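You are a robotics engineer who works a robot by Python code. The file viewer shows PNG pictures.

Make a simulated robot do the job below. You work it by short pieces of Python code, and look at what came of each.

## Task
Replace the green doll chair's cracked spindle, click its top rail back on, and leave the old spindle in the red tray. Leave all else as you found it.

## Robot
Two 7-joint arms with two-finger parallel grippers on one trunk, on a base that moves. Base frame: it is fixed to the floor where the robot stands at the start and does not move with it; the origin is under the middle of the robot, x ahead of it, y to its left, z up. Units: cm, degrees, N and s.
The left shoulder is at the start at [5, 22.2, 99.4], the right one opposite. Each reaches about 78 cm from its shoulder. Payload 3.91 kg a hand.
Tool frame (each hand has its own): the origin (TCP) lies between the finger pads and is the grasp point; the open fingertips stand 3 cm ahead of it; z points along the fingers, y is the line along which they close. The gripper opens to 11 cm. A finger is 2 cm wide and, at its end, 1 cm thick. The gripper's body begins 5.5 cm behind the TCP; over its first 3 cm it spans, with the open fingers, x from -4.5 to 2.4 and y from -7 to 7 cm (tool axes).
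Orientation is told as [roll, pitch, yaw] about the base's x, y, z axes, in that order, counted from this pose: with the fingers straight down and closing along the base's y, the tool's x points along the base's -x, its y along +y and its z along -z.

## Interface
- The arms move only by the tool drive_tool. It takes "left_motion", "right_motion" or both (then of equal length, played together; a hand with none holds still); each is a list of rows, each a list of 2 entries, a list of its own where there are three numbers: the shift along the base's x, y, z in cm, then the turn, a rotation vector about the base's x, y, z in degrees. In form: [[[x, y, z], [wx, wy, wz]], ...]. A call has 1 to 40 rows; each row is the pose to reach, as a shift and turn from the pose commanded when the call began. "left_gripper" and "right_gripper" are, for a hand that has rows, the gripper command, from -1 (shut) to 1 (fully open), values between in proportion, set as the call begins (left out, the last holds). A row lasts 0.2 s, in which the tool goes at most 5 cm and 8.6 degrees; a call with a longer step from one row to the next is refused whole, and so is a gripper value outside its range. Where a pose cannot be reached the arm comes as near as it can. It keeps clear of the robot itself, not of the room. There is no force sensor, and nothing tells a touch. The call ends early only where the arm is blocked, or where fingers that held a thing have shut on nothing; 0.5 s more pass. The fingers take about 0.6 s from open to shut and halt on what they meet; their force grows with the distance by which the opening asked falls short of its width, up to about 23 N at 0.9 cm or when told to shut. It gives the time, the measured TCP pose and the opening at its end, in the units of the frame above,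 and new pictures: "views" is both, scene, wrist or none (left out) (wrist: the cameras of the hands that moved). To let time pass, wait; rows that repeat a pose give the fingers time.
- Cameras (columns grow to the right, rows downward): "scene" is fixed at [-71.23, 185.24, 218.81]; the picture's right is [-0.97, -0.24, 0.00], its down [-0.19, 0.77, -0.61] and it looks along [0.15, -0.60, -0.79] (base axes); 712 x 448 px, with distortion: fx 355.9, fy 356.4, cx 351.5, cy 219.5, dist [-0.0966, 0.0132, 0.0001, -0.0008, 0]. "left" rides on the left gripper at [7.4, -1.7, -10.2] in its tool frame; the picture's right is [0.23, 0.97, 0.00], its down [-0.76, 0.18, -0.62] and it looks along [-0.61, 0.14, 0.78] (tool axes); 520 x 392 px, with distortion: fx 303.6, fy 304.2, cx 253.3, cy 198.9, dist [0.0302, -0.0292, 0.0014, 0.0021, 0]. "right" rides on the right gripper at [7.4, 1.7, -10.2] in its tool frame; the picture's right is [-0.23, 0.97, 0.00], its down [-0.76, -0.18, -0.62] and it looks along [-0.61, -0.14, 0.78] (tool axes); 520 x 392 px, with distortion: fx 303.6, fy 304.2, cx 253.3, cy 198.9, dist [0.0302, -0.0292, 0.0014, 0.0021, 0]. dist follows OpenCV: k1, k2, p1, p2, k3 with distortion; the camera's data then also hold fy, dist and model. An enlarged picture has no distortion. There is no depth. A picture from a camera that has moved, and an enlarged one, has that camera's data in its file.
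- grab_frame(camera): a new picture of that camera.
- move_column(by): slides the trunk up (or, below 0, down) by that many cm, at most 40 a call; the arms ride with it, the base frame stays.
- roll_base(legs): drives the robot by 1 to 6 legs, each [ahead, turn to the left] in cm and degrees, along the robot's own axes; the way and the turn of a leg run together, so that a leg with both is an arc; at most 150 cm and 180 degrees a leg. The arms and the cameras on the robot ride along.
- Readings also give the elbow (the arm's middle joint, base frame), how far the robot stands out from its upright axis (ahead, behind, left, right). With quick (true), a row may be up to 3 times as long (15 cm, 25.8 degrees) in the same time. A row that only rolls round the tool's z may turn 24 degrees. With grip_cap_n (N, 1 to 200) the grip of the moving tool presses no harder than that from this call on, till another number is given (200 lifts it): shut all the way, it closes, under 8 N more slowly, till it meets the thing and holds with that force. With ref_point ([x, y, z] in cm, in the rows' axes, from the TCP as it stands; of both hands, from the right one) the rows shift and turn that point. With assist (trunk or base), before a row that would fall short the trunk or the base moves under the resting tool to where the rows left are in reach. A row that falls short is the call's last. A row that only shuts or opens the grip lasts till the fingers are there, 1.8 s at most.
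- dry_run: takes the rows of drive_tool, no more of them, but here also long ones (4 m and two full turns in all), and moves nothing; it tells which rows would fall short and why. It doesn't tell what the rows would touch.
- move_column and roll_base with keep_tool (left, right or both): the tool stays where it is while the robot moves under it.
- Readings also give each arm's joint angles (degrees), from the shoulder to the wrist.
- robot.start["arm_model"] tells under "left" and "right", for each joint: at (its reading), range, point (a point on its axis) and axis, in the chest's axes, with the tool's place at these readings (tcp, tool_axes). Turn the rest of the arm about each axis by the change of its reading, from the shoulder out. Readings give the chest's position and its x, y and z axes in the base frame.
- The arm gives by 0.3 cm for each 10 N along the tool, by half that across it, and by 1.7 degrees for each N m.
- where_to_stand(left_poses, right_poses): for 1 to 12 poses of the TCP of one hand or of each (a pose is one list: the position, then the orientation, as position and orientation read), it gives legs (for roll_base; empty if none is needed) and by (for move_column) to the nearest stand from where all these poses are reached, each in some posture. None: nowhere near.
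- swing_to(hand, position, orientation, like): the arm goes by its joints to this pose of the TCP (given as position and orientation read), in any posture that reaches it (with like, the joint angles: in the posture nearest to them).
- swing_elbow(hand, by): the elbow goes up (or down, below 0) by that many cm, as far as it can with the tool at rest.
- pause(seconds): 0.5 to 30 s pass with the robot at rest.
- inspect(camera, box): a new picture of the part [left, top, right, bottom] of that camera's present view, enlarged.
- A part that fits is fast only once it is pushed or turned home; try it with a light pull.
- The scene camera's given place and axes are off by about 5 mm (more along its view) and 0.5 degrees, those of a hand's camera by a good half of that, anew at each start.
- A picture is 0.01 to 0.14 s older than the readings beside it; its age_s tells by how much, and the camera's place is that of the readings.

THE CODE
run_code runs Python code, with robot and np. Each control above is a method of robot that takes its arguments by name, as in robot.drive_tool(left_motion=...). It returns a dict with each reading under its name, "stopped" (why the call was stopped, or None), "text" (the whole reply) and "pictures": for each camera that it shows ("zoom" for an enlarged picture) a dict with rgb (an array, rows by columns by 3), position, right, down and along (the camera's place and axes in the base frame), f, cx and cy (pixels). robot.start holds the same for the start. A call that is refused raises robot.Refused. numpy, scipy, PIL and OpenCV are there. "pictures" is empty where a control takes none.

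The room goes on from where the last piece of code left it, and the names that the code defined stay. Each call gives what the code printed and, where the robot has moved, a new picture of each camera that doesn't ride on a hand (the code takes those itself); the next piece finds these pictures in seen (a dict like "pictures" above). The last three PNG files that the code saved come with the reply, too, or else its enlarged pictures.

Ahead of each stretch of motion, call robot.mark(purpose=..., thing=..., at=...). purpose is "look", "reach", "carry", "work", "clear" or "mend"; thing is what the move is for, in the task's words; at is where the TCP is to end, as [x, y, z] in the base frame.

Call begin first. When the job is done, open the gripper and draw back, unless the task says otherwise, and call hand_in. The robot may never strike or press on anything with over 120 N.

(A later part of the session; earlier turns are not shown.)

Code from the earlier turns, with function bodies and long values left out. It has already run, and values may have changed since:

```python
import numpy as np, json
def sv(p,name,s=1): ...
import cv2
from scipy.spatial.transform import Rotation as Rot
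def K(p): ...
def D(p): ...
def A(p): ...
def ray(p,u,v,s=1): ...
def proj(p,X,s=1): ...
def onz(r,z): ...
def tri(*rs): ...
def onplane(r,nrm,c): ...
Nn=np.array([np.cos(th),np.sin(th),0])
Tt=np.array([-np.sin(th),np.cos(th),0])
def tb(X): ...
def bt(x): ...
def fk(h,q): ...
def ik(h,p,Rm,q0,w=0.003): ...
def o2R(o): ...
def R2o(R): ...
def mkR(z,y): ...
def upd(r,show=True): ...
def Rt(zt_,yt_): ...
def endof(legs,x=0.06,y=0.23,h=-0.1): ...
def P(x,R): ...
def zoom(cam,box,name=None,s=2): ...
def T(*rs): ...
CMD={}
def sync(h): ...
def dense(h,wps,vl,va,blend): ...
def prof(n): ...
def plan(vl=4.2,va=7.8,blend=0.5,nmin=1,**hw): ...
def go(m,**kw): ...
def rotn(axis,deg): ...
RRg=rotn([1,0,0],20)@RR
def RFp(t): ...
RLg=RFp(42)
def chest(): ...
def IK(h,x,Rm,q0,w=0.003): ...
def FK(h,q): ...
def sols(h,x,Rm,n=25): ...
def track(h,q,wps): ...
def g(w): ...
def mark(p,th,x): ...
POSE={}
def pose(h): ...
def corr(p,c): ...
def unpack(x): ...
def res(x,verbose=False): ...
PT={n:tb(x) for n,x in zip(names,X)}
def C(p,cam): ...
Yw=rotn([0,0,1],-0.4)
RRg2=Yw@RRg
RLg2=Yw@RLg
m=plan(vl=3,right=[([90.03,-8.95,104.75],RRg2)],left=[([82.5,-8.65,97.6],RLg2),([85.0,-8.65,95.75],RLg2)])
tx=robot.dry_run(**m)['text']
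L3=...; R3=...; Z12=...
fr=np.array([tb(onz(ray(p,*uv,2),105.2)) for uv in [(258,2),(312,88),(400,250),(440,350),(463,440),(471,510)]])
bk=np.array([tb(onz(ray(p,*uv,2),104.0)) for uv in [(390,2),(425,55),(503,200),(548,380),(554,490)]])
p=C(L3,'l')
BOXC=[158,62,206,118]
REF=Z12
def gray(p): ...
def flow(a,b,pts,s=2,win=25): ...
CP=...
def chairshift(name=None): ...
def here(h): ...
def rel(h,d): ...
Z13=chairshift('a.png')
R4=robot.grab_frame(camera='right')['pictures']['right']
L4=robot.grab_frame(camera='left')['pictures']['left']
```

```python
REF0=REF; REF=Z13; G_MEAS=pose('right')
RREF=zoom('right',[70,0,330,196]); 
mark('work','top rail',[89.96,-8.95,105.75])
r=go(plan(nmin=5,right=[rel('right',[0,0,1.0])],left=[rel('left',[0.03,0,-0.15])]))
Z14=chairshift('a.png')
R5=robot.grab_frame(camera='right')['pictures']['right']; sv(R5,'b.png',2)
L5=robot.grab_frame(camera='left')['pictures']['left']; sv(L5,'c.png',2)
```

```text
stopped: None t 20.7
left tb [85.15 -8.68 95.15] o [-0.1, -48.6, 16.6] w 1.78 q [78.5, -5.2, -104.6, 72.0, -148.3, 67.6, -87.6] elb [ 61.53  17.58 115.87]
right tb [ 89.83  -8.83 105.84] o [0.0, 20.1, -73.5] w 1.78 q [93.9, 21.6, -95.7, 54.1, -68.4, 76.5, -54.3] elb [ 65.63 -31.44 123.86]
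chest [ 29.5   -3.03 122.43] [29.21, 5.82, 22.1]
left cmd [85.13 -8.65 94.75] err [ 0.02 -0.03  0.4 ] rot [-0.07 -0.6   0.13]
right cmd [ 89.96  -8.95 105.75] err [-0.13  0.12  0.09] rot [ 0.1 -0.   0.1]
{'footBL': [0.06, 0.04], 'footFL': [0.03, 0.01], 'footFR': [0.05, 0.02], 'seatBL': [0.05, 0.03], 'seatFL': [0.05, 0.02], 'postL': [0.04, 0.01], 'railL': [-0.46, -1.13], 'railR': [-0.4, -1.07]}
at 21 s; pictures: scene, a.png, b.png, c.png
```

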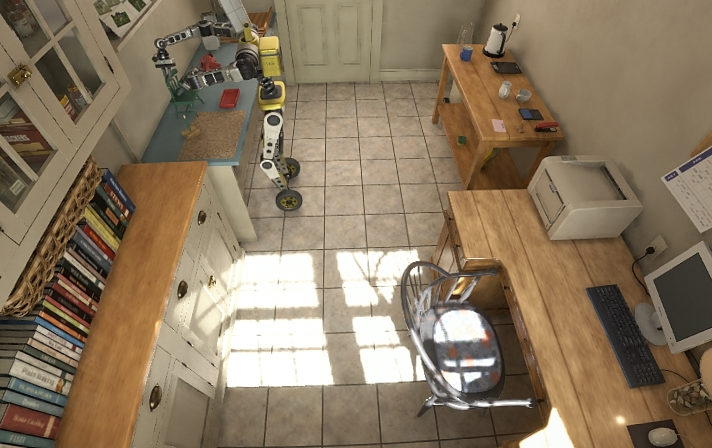

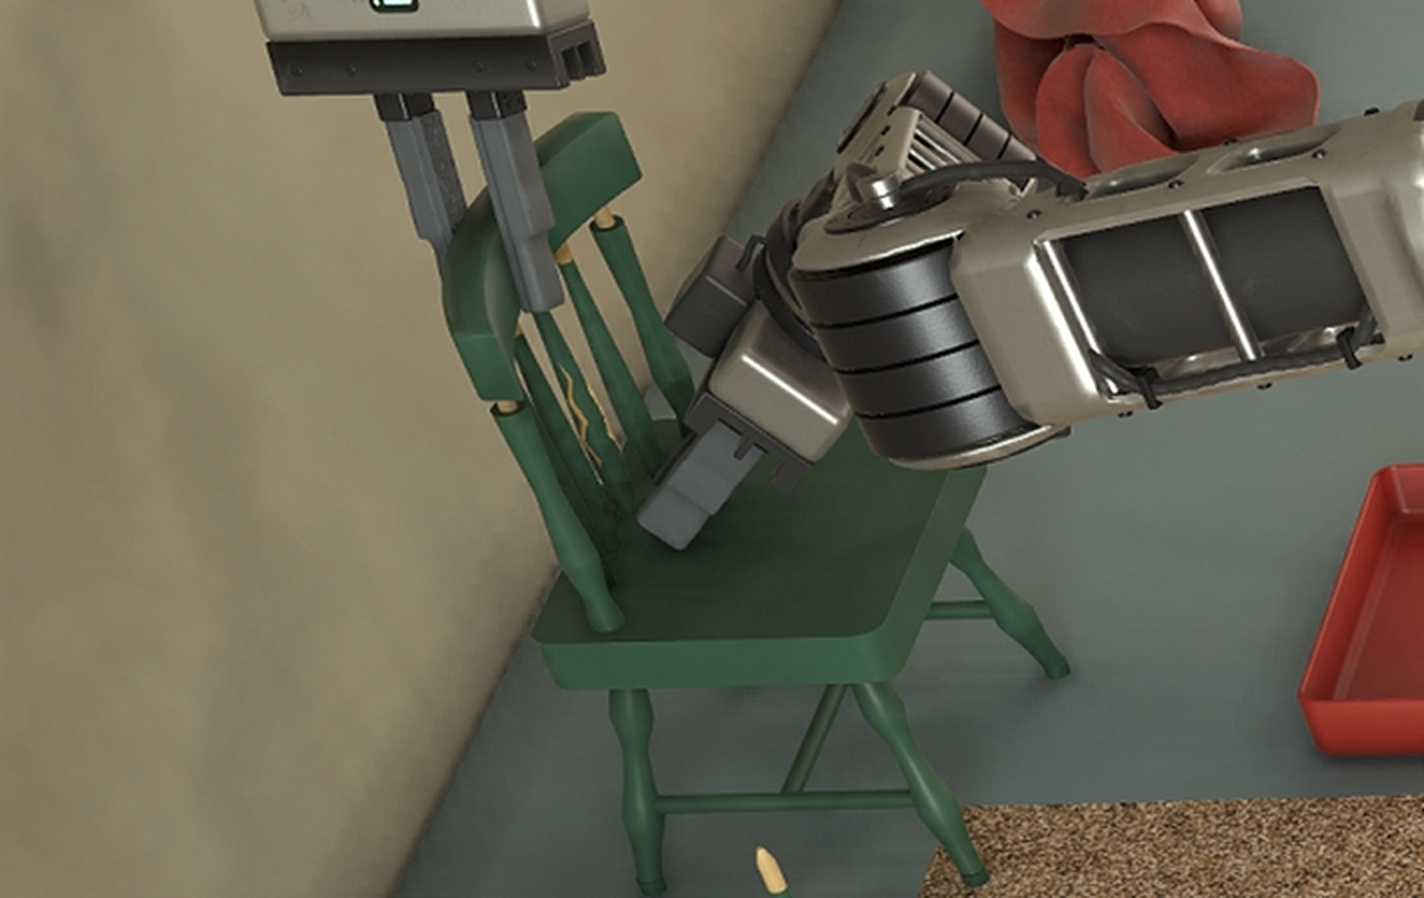

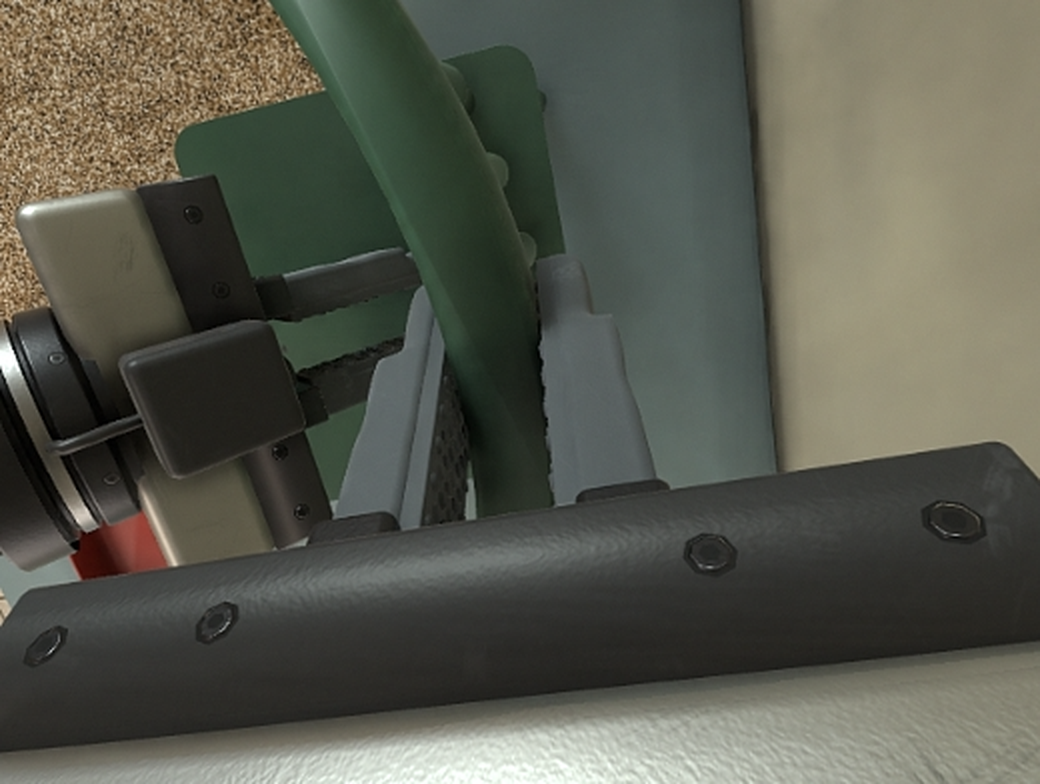

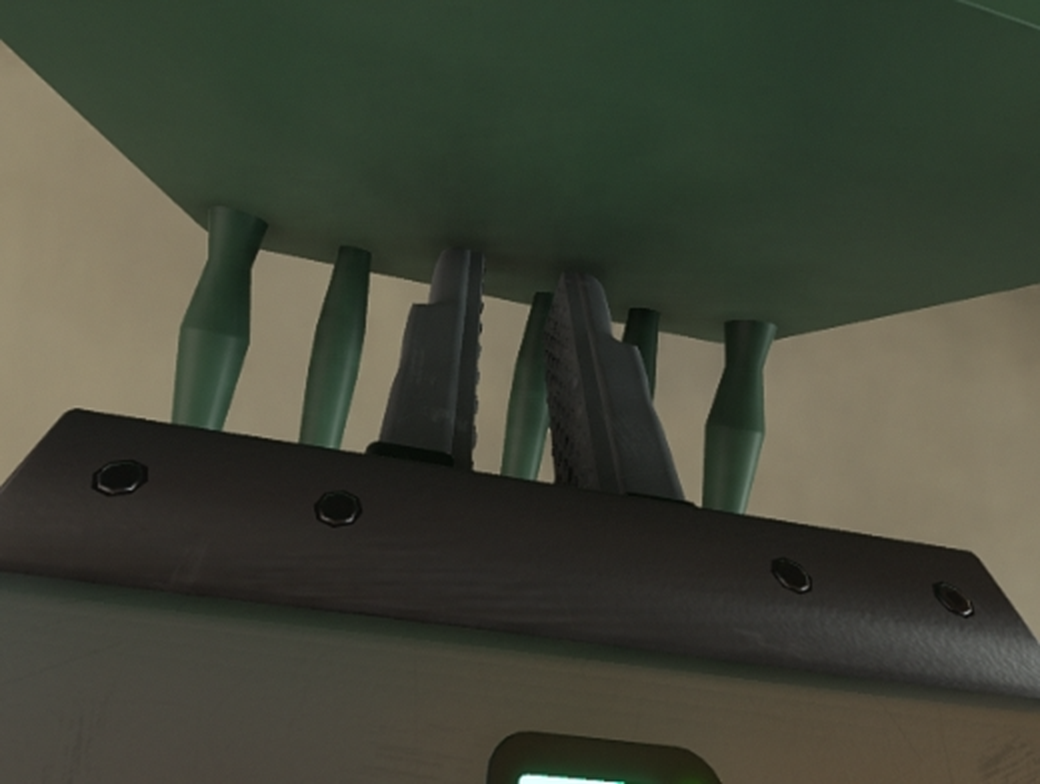

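```python
RREF1=zoom('right',[70,0,330,196]); POSE['RREF1']=pose('right'); REF=Z14
def rows_from(h,pts):
    return [[(bt(p)-CMD[h][0]).round(3).tolist(),np.degrees(Rot.from_matrix(Rm@CMD[h][1].T).as_rotvec()).round(3).tolist()] for p,Rm in pts]
r0=here('right'); l0=here('left')
dr=[(0,0,.4),(0,0,1.1),(0,0,1.9),(0,0,2.7),(0,-.1,3.4),(-.2,-1.2,3.9),(-.7,-4,4.1),(-1.4,-8,4.1),(-2.2,-12.3,4.1),(-3,-16.5,4.1),(-3.6,-19.8,4.1),(-4,-21,4.1)]
lt=np.array([85.2,-10.15,100.75])
fl=[0,0,0,0,0,0.05,0.15,0.35,0.6,0.82,0.95,1]
lp=[l0+(lt-l0)*np.array([f,max(0,(f-0.15)/0.85),f]) for f in fl]
m=dict(right_motion=rows_from('right',[(r0+d,RRg2) for d in dr]),left_motion=rows_from('left',[(p,RLg2) for p in lp]))
tx=robot.dry_run(**m)['text']; print(tx)
if tx.startswith('every'):
    mark('carry','top rail',r0+dr[-1])
    r=go(m)
    Z15=chairshift('a.png')
    R6=robot.grab_frame(camera='right')['pictures']['right']; sv(R6,'b.png',2)
    L6=zoom('left',[100,0,420,250],'c.png',2.5); POSE['L6']=pose('left')
```

```text
every row is in reach
stopped: None t 23.9
left tb [ 85.15 -10.21 100.76] o [-0.2, -48.1, 16.6] w 1.78 q [84.4, -6.5, -100.5, 73.6, -141.9, 71.8, -91.4] elb [ 62.09  16.63 119.4 ]
right tb [ 85.81 -29.83 109.82] o [-0.1, 20.0, -73.7] w 1.78 q [99.5, 51.7, -95.3, 68.1, -66.8, 86.8, -68.0] elb [ 58.29 -44.86 125.33]
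chest [ 29.72  -2.99 122.26] [29.21, 5.82, 22.1]
left cmd [ 85.2  -10.15 100.75] err [-0.05 -0.06  0.01] rot [-0.13 -0.1   0.05]
right cmd [ 85.96 -29.95 109.85] err [-0.15  0.12 -0.03] rot [ 0.    0.09 -0.07]
{'footBL': [-0.0, -0.01], 'footFL': [-0.01, -0.0], 'footFR': [-0.01, -0.01], 'seatBL': [-0.01, -0.0], 'seatFL': [0.0, 0.0], 'postL': [0.02, 0.05], 'railL': [-0.07, -0.16], 'railR': [0.78, 0.89]}
at 24 s; pictures: scene, a.png, b.png, c.png
```

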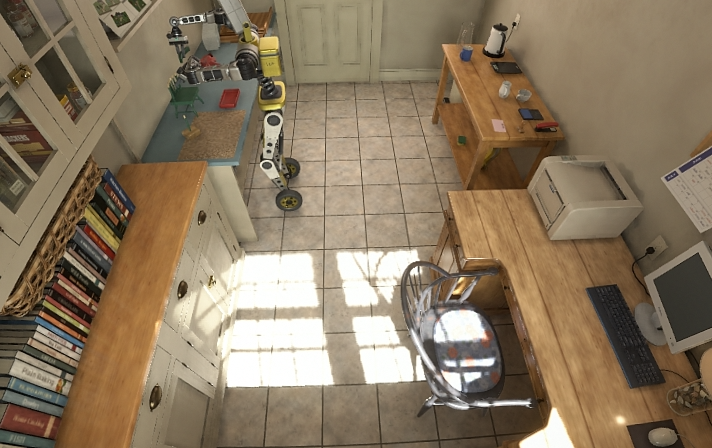

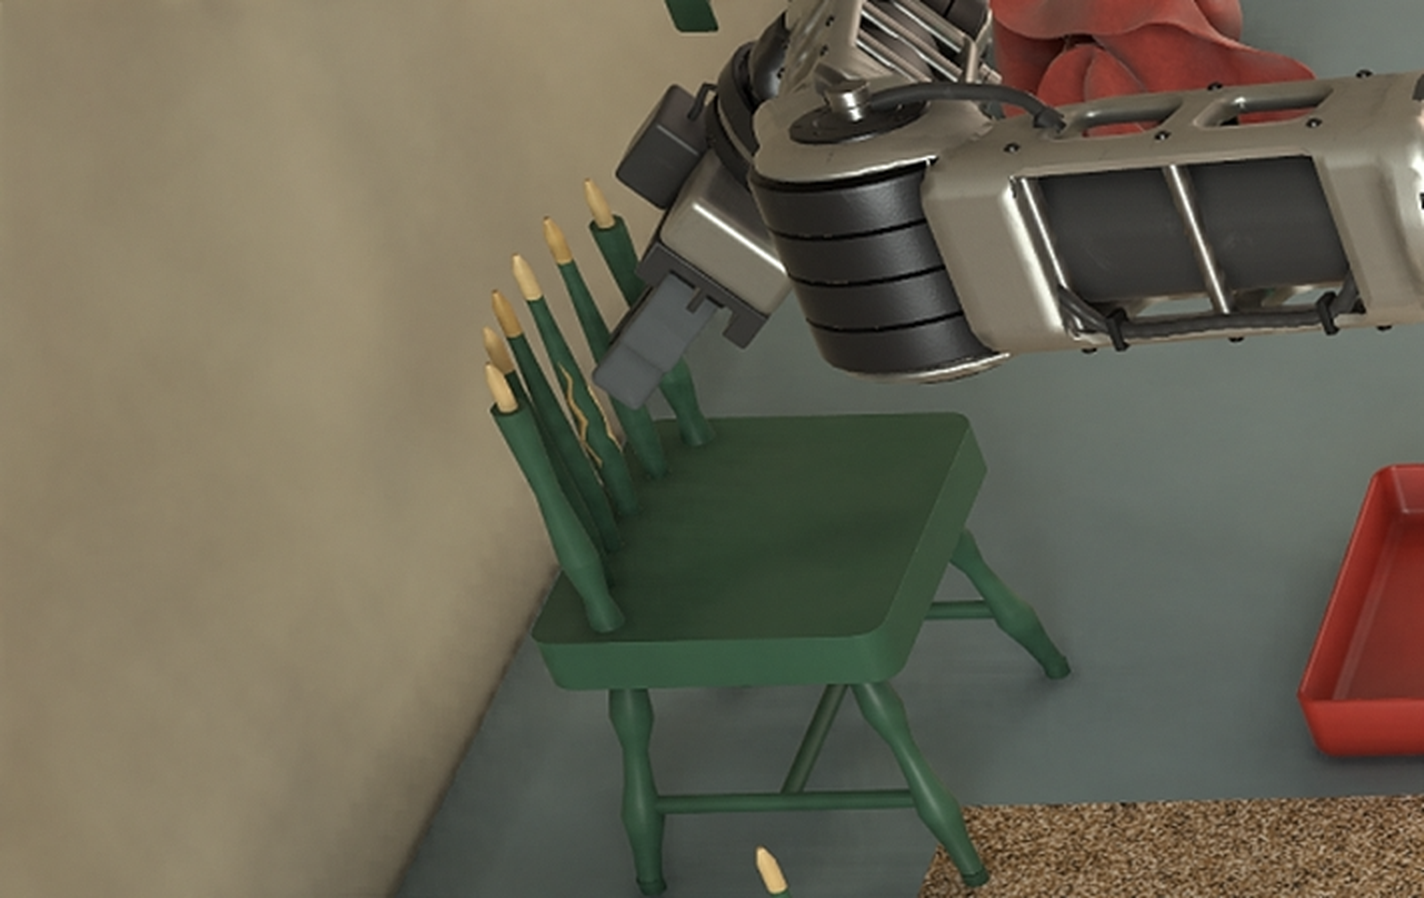

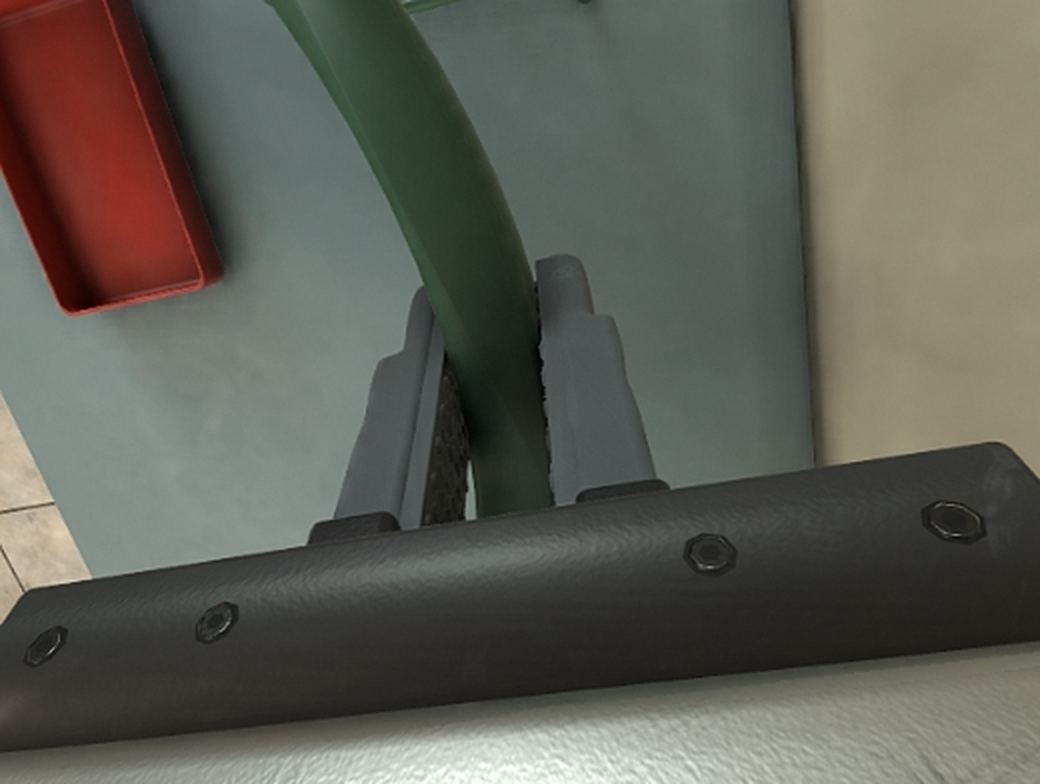

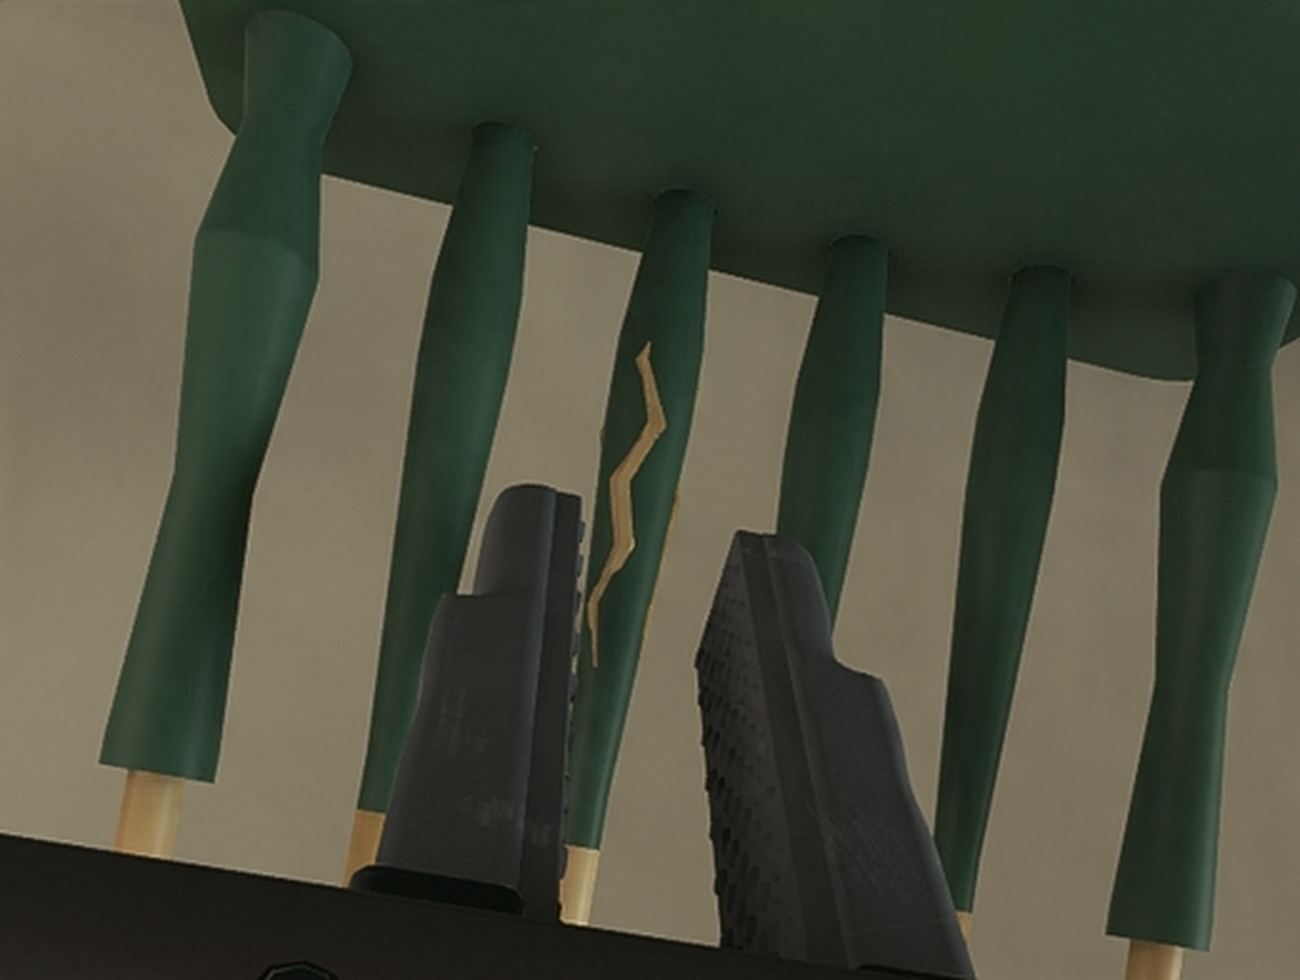

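```python
def totool(X,ps): return ps[1].T@(np.array(X)-ps[0])
p=C(L6,'l'); ps=POSE['L6']
def onn(p,uv,n_,s): return tb(onplane(ray(p,*uv,s),Nn,n_))
for nm,a,b,n_ in [('base',(653,199),(717,212),89.85),('bulge',(620,330),(703,352),89.85),('z98',(594,520),(667,535),89.85),('b1 base',(470,134),(537,150),89.36),('b3 base',(829,245),(892,255),89.8),('b4 base',(1008,276),(1075,283),89.35),('post0',(100,763),(215,783),88.35),('post5',(1107,934),(1211,951),88.5)]:
    A_,B_=onn(p,a,n_,2.5),onn(p,b,n_,2.5); print(nm,(A_+B_)/2,'dia',np.linalg.norm(A_-B_).round(2),'tool',totool(bt((A_+B_)/2),ps))
print('green top edge',onn(p,(600,849),89.85,2.5))
for uv in [(580,495),(738,531),(500,492),(808,550),(443,594),(883,682)]:
    X=onplane(ray(p,*uv,2.5),ps[1][:,0],ps[1][:,0]@ps[0]+0.96); print(uv,totool(X,ps))
pz=C(Z15,'s')
for i,uv in enumerate([(589,181),(547,218),(517,256),(495,292),(487,328),(488,365)]): print(i,tb(onplane(ray(pz,*uv,2),Tt,PT['b%d'%i][1])))
```

```text
base [ 89.85 -10.33  92.49] dia 1.0 tool [ 3.02 -0.07  9.02]
bulge [ 89.85 -10.34  94.64] dia 1.29 tool [ 1.42 -0.09  7.58]
z98 [ 89.85 -10.33  97.53] dia 1.11 tool [-0.73 -0.09  5.65]
b1 base [ 89.36 -13.13  92.5 ] dia 0.98 tool [ 3.33 -2.88  8.66]
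b3 base [89.8  -7.53 92.54] dia 1.02 tool [3.02 2.72 8.93]
b4 base [89.35 -4.76 92.56] dia 1.1 tool [3.31 5.5  8.56]
post0 [ 88.35 -15.92 102.3 ] dia 1.42 tool [-3.3  -5.69  1.38]
post5 [ 88.5   -1.9  102.31] dia 1.64 tool [-3.37  8.32  1.4 ]
green top edge [ 89.85  -9.99 102.31]
(580, 495) [ 0.96 -1.13  2.77]
(738, 531) [0.96 0.84 2.69]
(500, 492) [ 0.96 -2.07  2.41]
(808, 550) [0.96 1.72 2.57]
(443, 594) [ 0.96 -2.44 -0.1 ]
(883, 682) [ 0.96  2.19 -0.15]
0 [ 88.17 -15.66 104.13]
1 [ 89.18 -12.89 104.08]
2 [ 89.68 -10.11 104.  ]
3 [ 89.78  -7.28 104.04]
4 [ 89.31  -4.49 104.08]
5 [ 88.5   -1.69 104.09]
at 24 s; pictures: none, as the robot has not moved
```

```python
mark('reach','cracked spindle',[88.38,-10.12,100.75])
r=go(plan(vl=1.6,left=[([88.38,-10.12,100.75],RLg2)]))
LBOX=[170,0,350,200]
L7=zoom('left',LBOX,'b.png',2.5); POSE['L7']=pose('left')
Z16=chairshift('a.png')
```

```text
stopped: None t 24.7
left tb [ 88.35 -10.03 100.93] o [-0.1, -48.0, 16.6] w 1.78 q [84.1, -9.0, -100.1, 63.9, -139.9, 66.6, -96.6] elb [ 61.93  15.39 118.93]
right tb [ 85.85 -29.81 109.8 ] o [0.0, 20.0, -73.7] w 1.78 q [99.5, 51.7, -95.3, 68.0, -66.8, 86.7, -68.0] elb [ 58.23 -44.98 125.46]
chest [ 29.73  -2.99 122.26] [29.21, 5.82, 22.1]
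left cmd [ 88.38 -10.12 100.75] err [-0.03  0.09  0.18] rot [-0.07  0.    0.13]
{'footBL': [-0.0, -0.01], 'footFL': [-0.01, -0.0], 'footFR': [-0.01, -0.01], 'seatBL': [-0.01, -0.0], 'seatFL': [0.0, 0.0], 'postL': [0.02, 0.06], 'railL': [-0.39, -0.73], 'railR': [0.7, -0.31]}
at 25 s; pictures: scene, b.png, a.png
```

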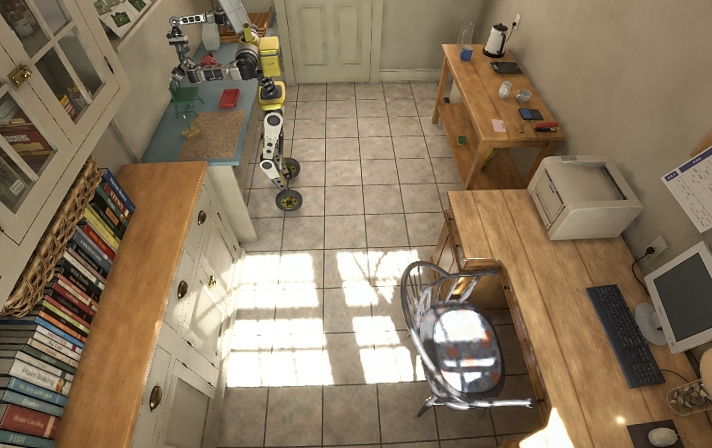

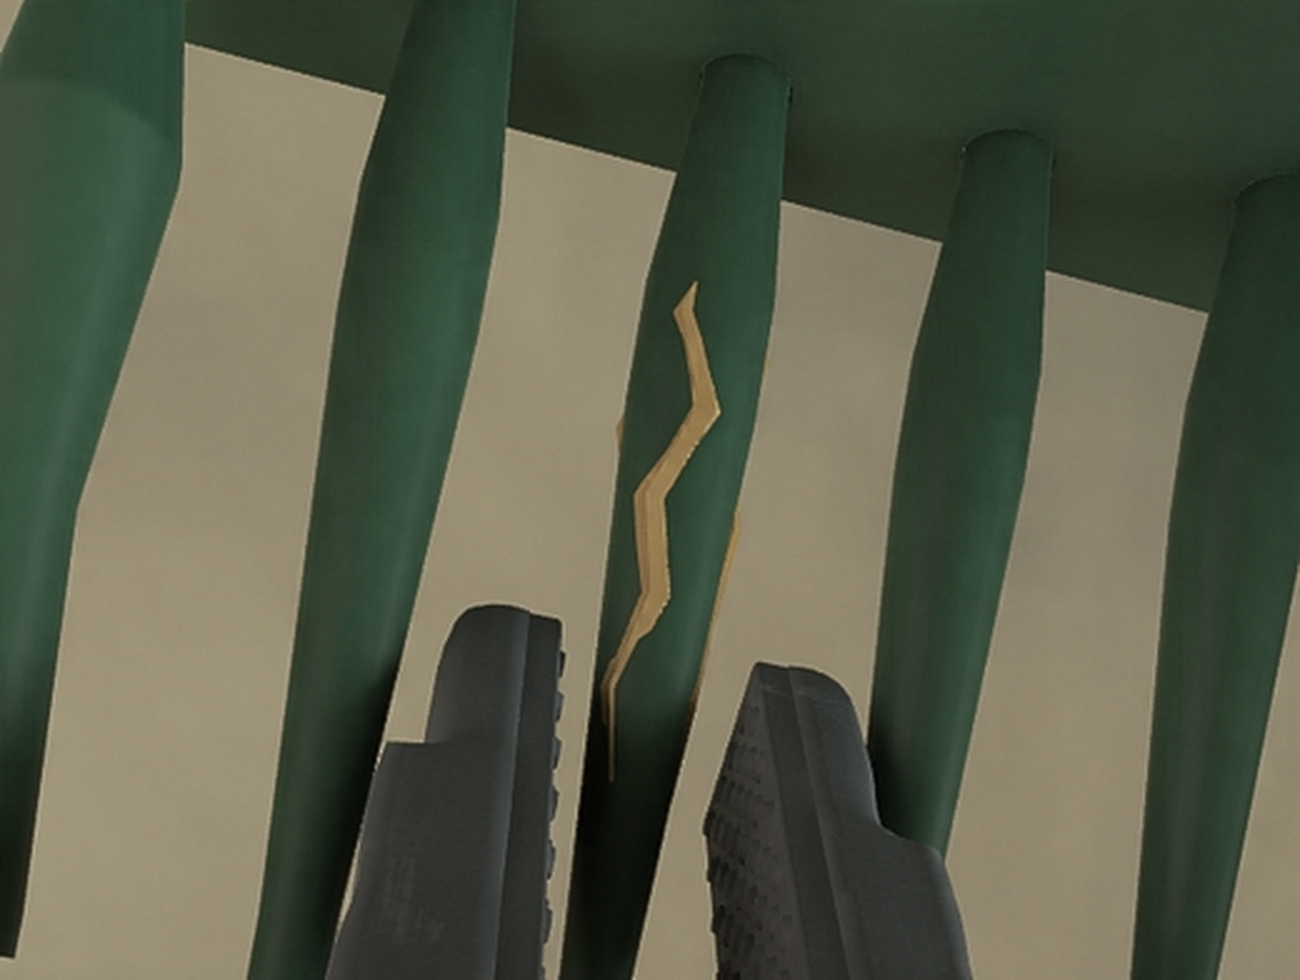

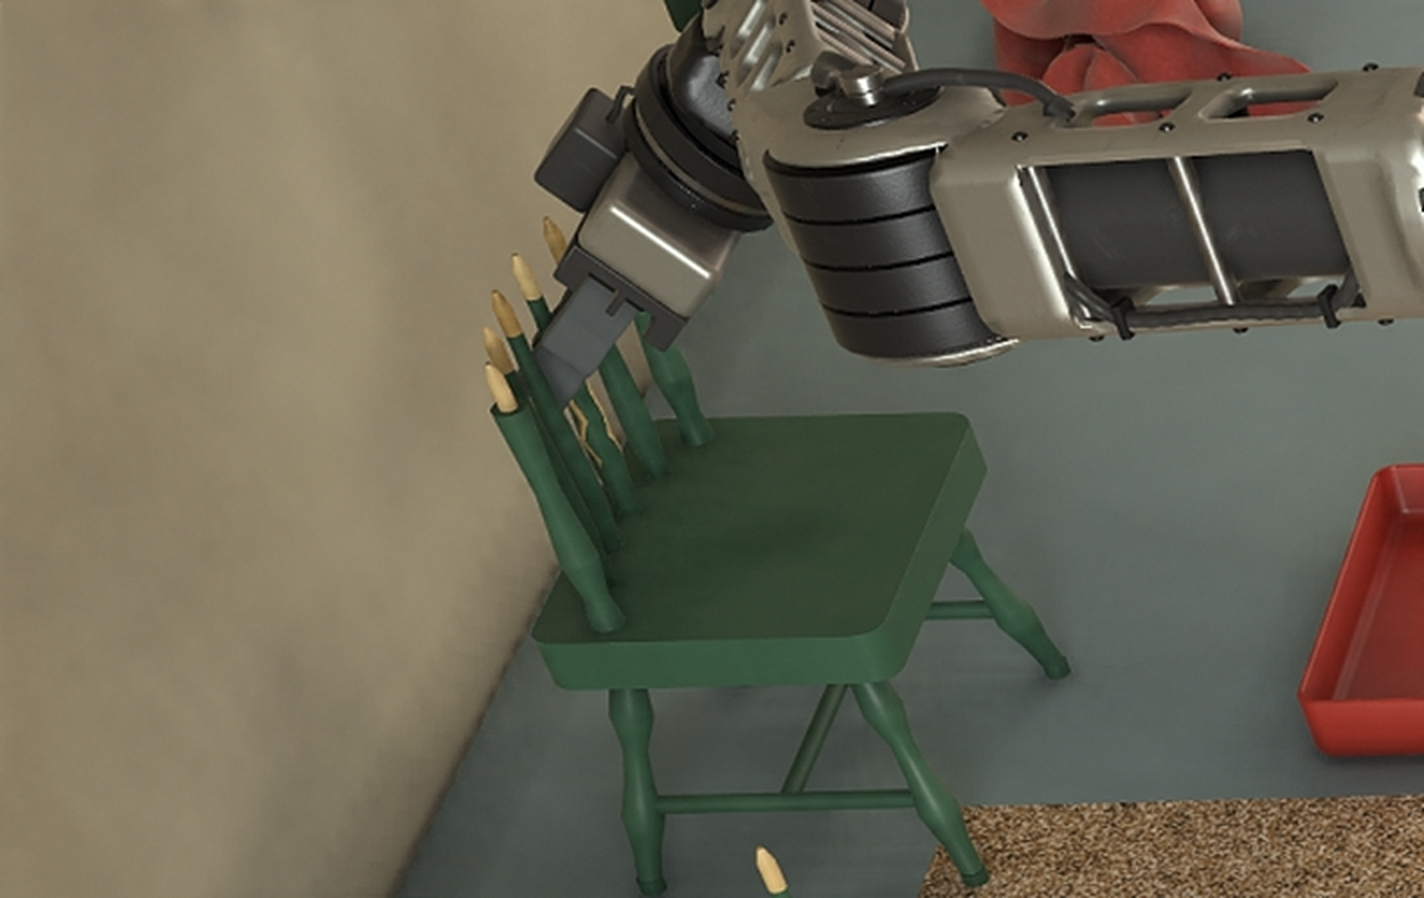

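```python
CP=dict(footBL=(650,880),footFL=(972,872),footFR=(1055,666),seatBL=(545,660),seatFL=(890,670),tip5=(500,395),tip3=(503,310))
REF=Z15
mark('work','cracked spindle',[88.38,-10.15,104.3])
r=go(plan(left=[rel('left',[0,-0.03,0])]),left_gripper=-1,grip_cap_n=16)
S_CMD=(CMD['left'][0].copy(),CMD['left'][1].copy())
L8=zoom('left',LBOX,'b.png',2.5); POSE['L8']=pose('left')
Z17=chairshift()
r=go(plan(nmin=3,left=[rel('left',[0,0,0.7])]))
L9=zoom('left',LBOX,'c.png',2.5); POSE['L9']=pose('left')
Z18=chairshift('a.png')
```

```text
stopped: None t 25.7
left tb [ 88.52 -10.31 100.86] o [0.1, -48.1, 16.6] w 0.92 q [84.1, -9.2, -100.2, 63.8, -140.1, 66.6, -96.5] elb [ 61.87  15.55 119.17]
right tb [ 85.83 -29.79 109.79] o [0.0, 20.0, -73.7] w 1.78 q [99.5, 51.7, -95.3, 68.0, -66.8, 86.7, -68.0] elb [ 58.23 -44.98 125.46]
chest [ 29.72  -2.99 122.26] [29.21, 5.82, 22.1]
left cmd [ 88.38 -10.15 100.75] err [ 0.14 -0.16  0.11] rot [ 0.07 -0.1   0.27]
{'footBL': [-0.0, -0.0], 'footFL': [-0.0, -0.0], 'footFR': [-0.0, -0.0], 'seatBL': [-0.0, 0.0], 'seatFL': [0.0, 0.0], 'tip5': [-0.0, -0.0], 'tip3': [-0.03, 0.01]}
stopped: None t 26.6
left tb [ 88.54 -10.14 101.55] o [0.1, -48.1, 16.6] w 0.91 q [84.8, -9.0, -99.8, 64.3, -139.5, 67.1, -96.8] elb [ 62.08  15.51 119.25]
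right tb [ 85.85 -29.81 109.79] o [-0.1, 20.0, -73.7] w 1.78 q [99.5, 51.7, -95.3, 68.0, -66.8, 86.7, -68.0] elb [ 58.23 -44.98 125.46]
chest [ 29.73  -2.99 122.26] [29.21, 5.82, 22.1]
left cmd [ 88.38 -10.15 101.45] err [0.16 0.01 0.1 ] rot [ 0.07 -0.1   0.27]
{'footBL': [0.0, -0.0], 'footFL': [-0.0, -0.0], 'footFR': [-0.0, -0.0], 'seatBL': [-0.0, -0.0], 'seatFL': [-0.0, -0.0], 'tip5': [-0.01, 0.0], 'tip3': [1.63, 1.0]}
at 27 s; pictures: scene, b.png, c.png, a.png
```

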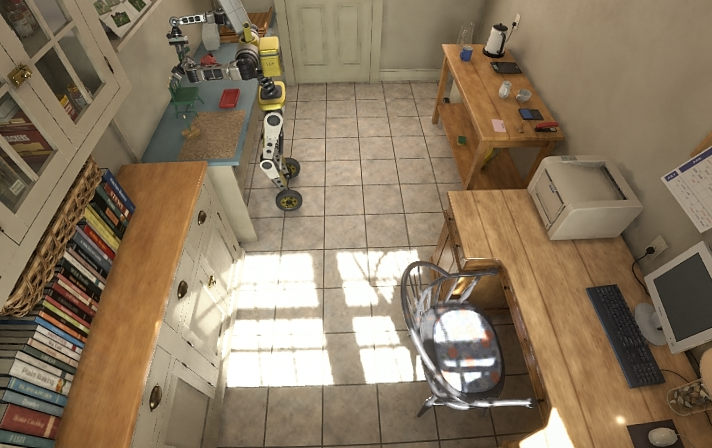

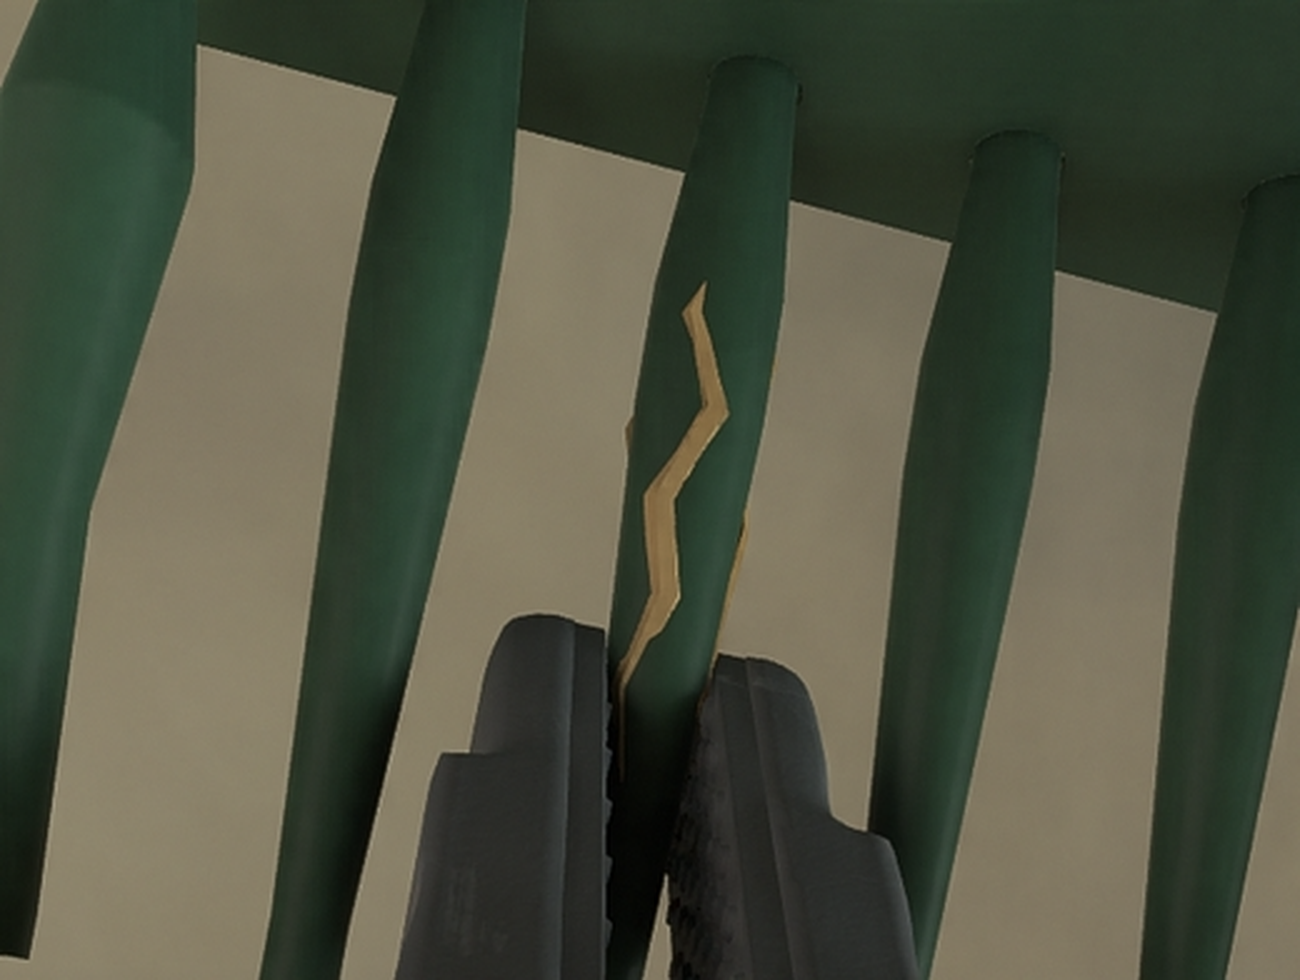

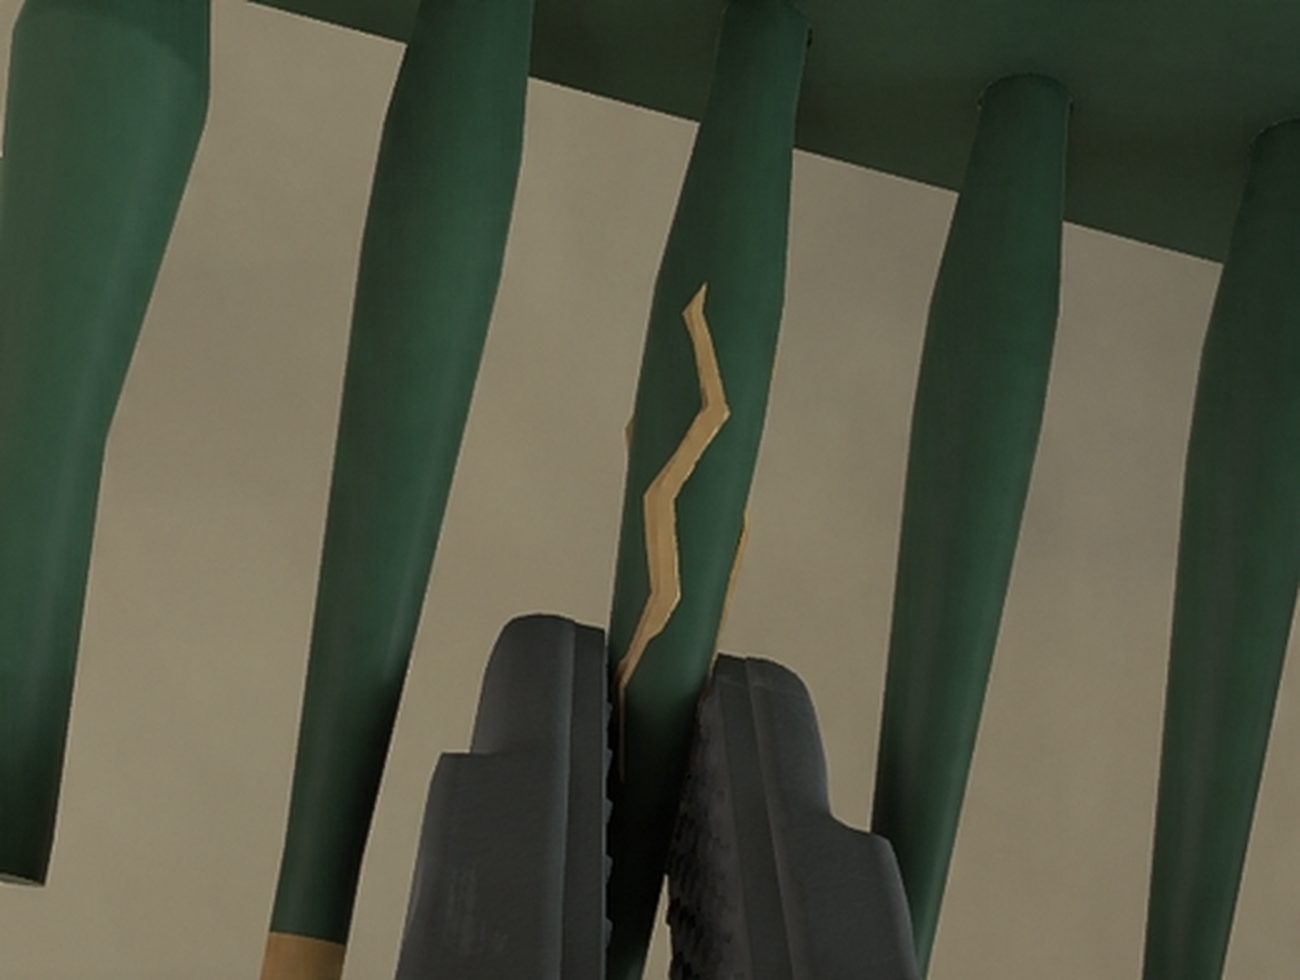

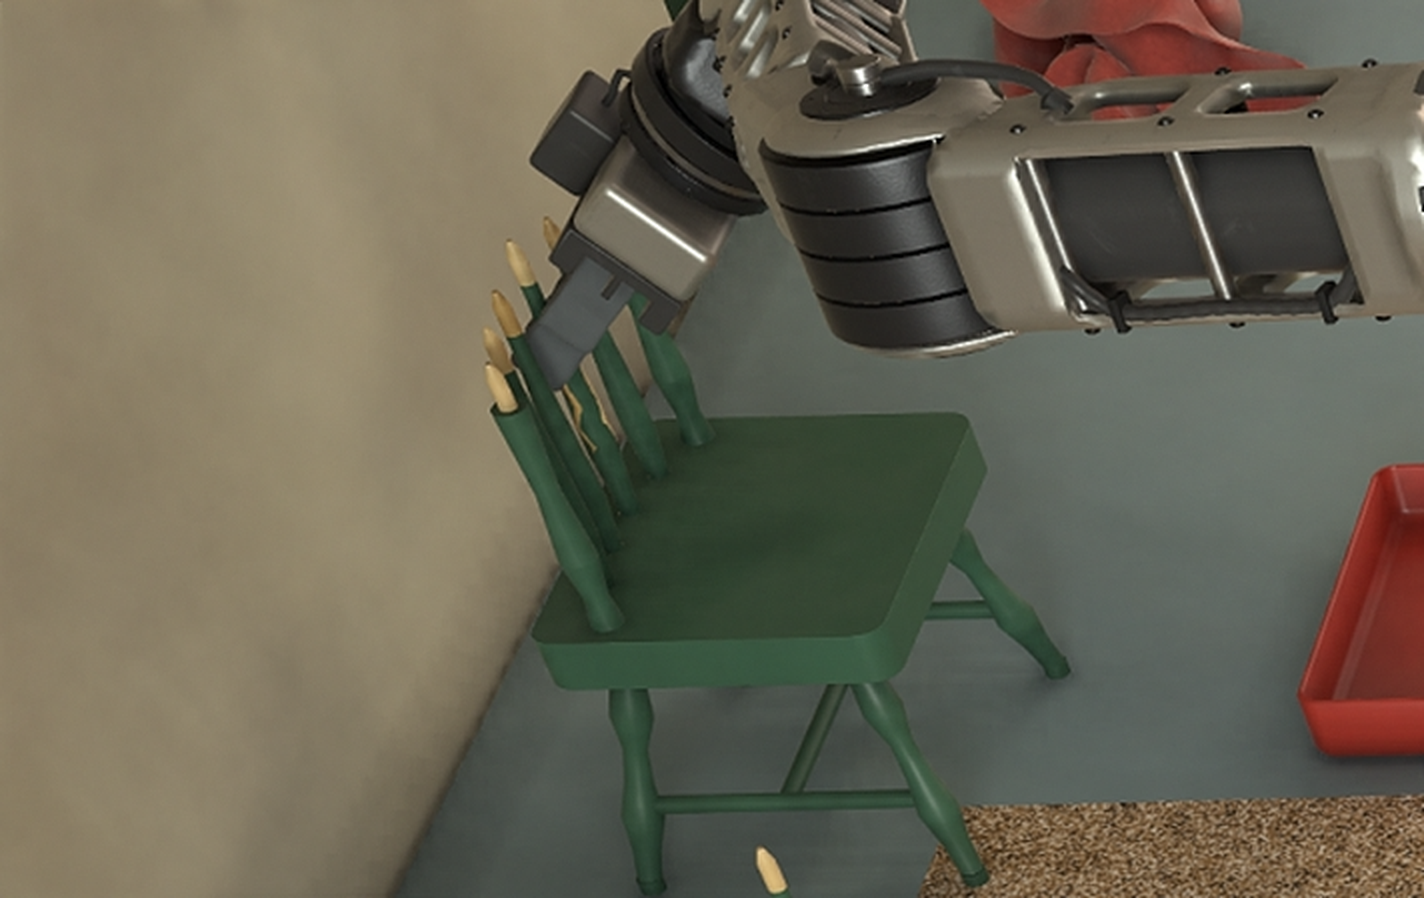

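```python
l0=here('left')
m=dict(left_motion=rows_from('left',[(l0+d,RLg2) for d in [(0,0,.5),(0,0,1.3),(0,0,2.1),(0,0,2.7),(-.2,0,3.1),(-1.4,0,3.3),(-3.6,0,3.3),(-6,0,3.3),(-7.4,0,3.3)]]))
tx=robot.dry_run(**m)['text']; print(tx)
if tx.startswith('every'):
    mark('carry','cracked spindle',[58.5,-16,83])
    r=go(m)
    L10=zoom('left',[130,0,390,200],'b.png',2.5); POSE['L10']=pose('left')
    L10b=zoom('left',[215,0,305,68],'c.png',2)
    Z19=chairshift('a.png')
```

```text
every row is in reach
stopped: None t 28.8
left tb [ 81.07 -10.15 104.84] o [-0.1, -48.2, 16.6] w 0.91 q [88.2, -3.7, -97.4, 86.2, -140.1, 81.1, -87.9] elb [ 62.25  18.41 121.1 ]
right tb [ 85.84 -29.8  109.78] o [-0.1, 20.0, -73.7] w 1.78 q [99.4, 51.7, -95.3, 68.0, -66.8, 86.6, -68.0] elb [ 58.28 -45.08 125.3 ]
chest [ 29.62  -3.   122.28] [29.21, 5.82, 22.1]
left cmd [ 80.98 -10.15 104.75] err [ 0.08 -0.    0.09] rot [-0.07 -0.2   0.13]
{'footBL': [-0.0, -0.01], 'footFL': [0.0, 0.0], 'footFR': [-0.0, 0.0], 'seatBL': [0.0, -0.0], 'seatFL': [-0.0, 0.0], 'tip5': [0.0, -0.0], 'tip3': [0.13, 0.03]}
at 29 s; pictures: scene, b.png, c.png, a.png
```

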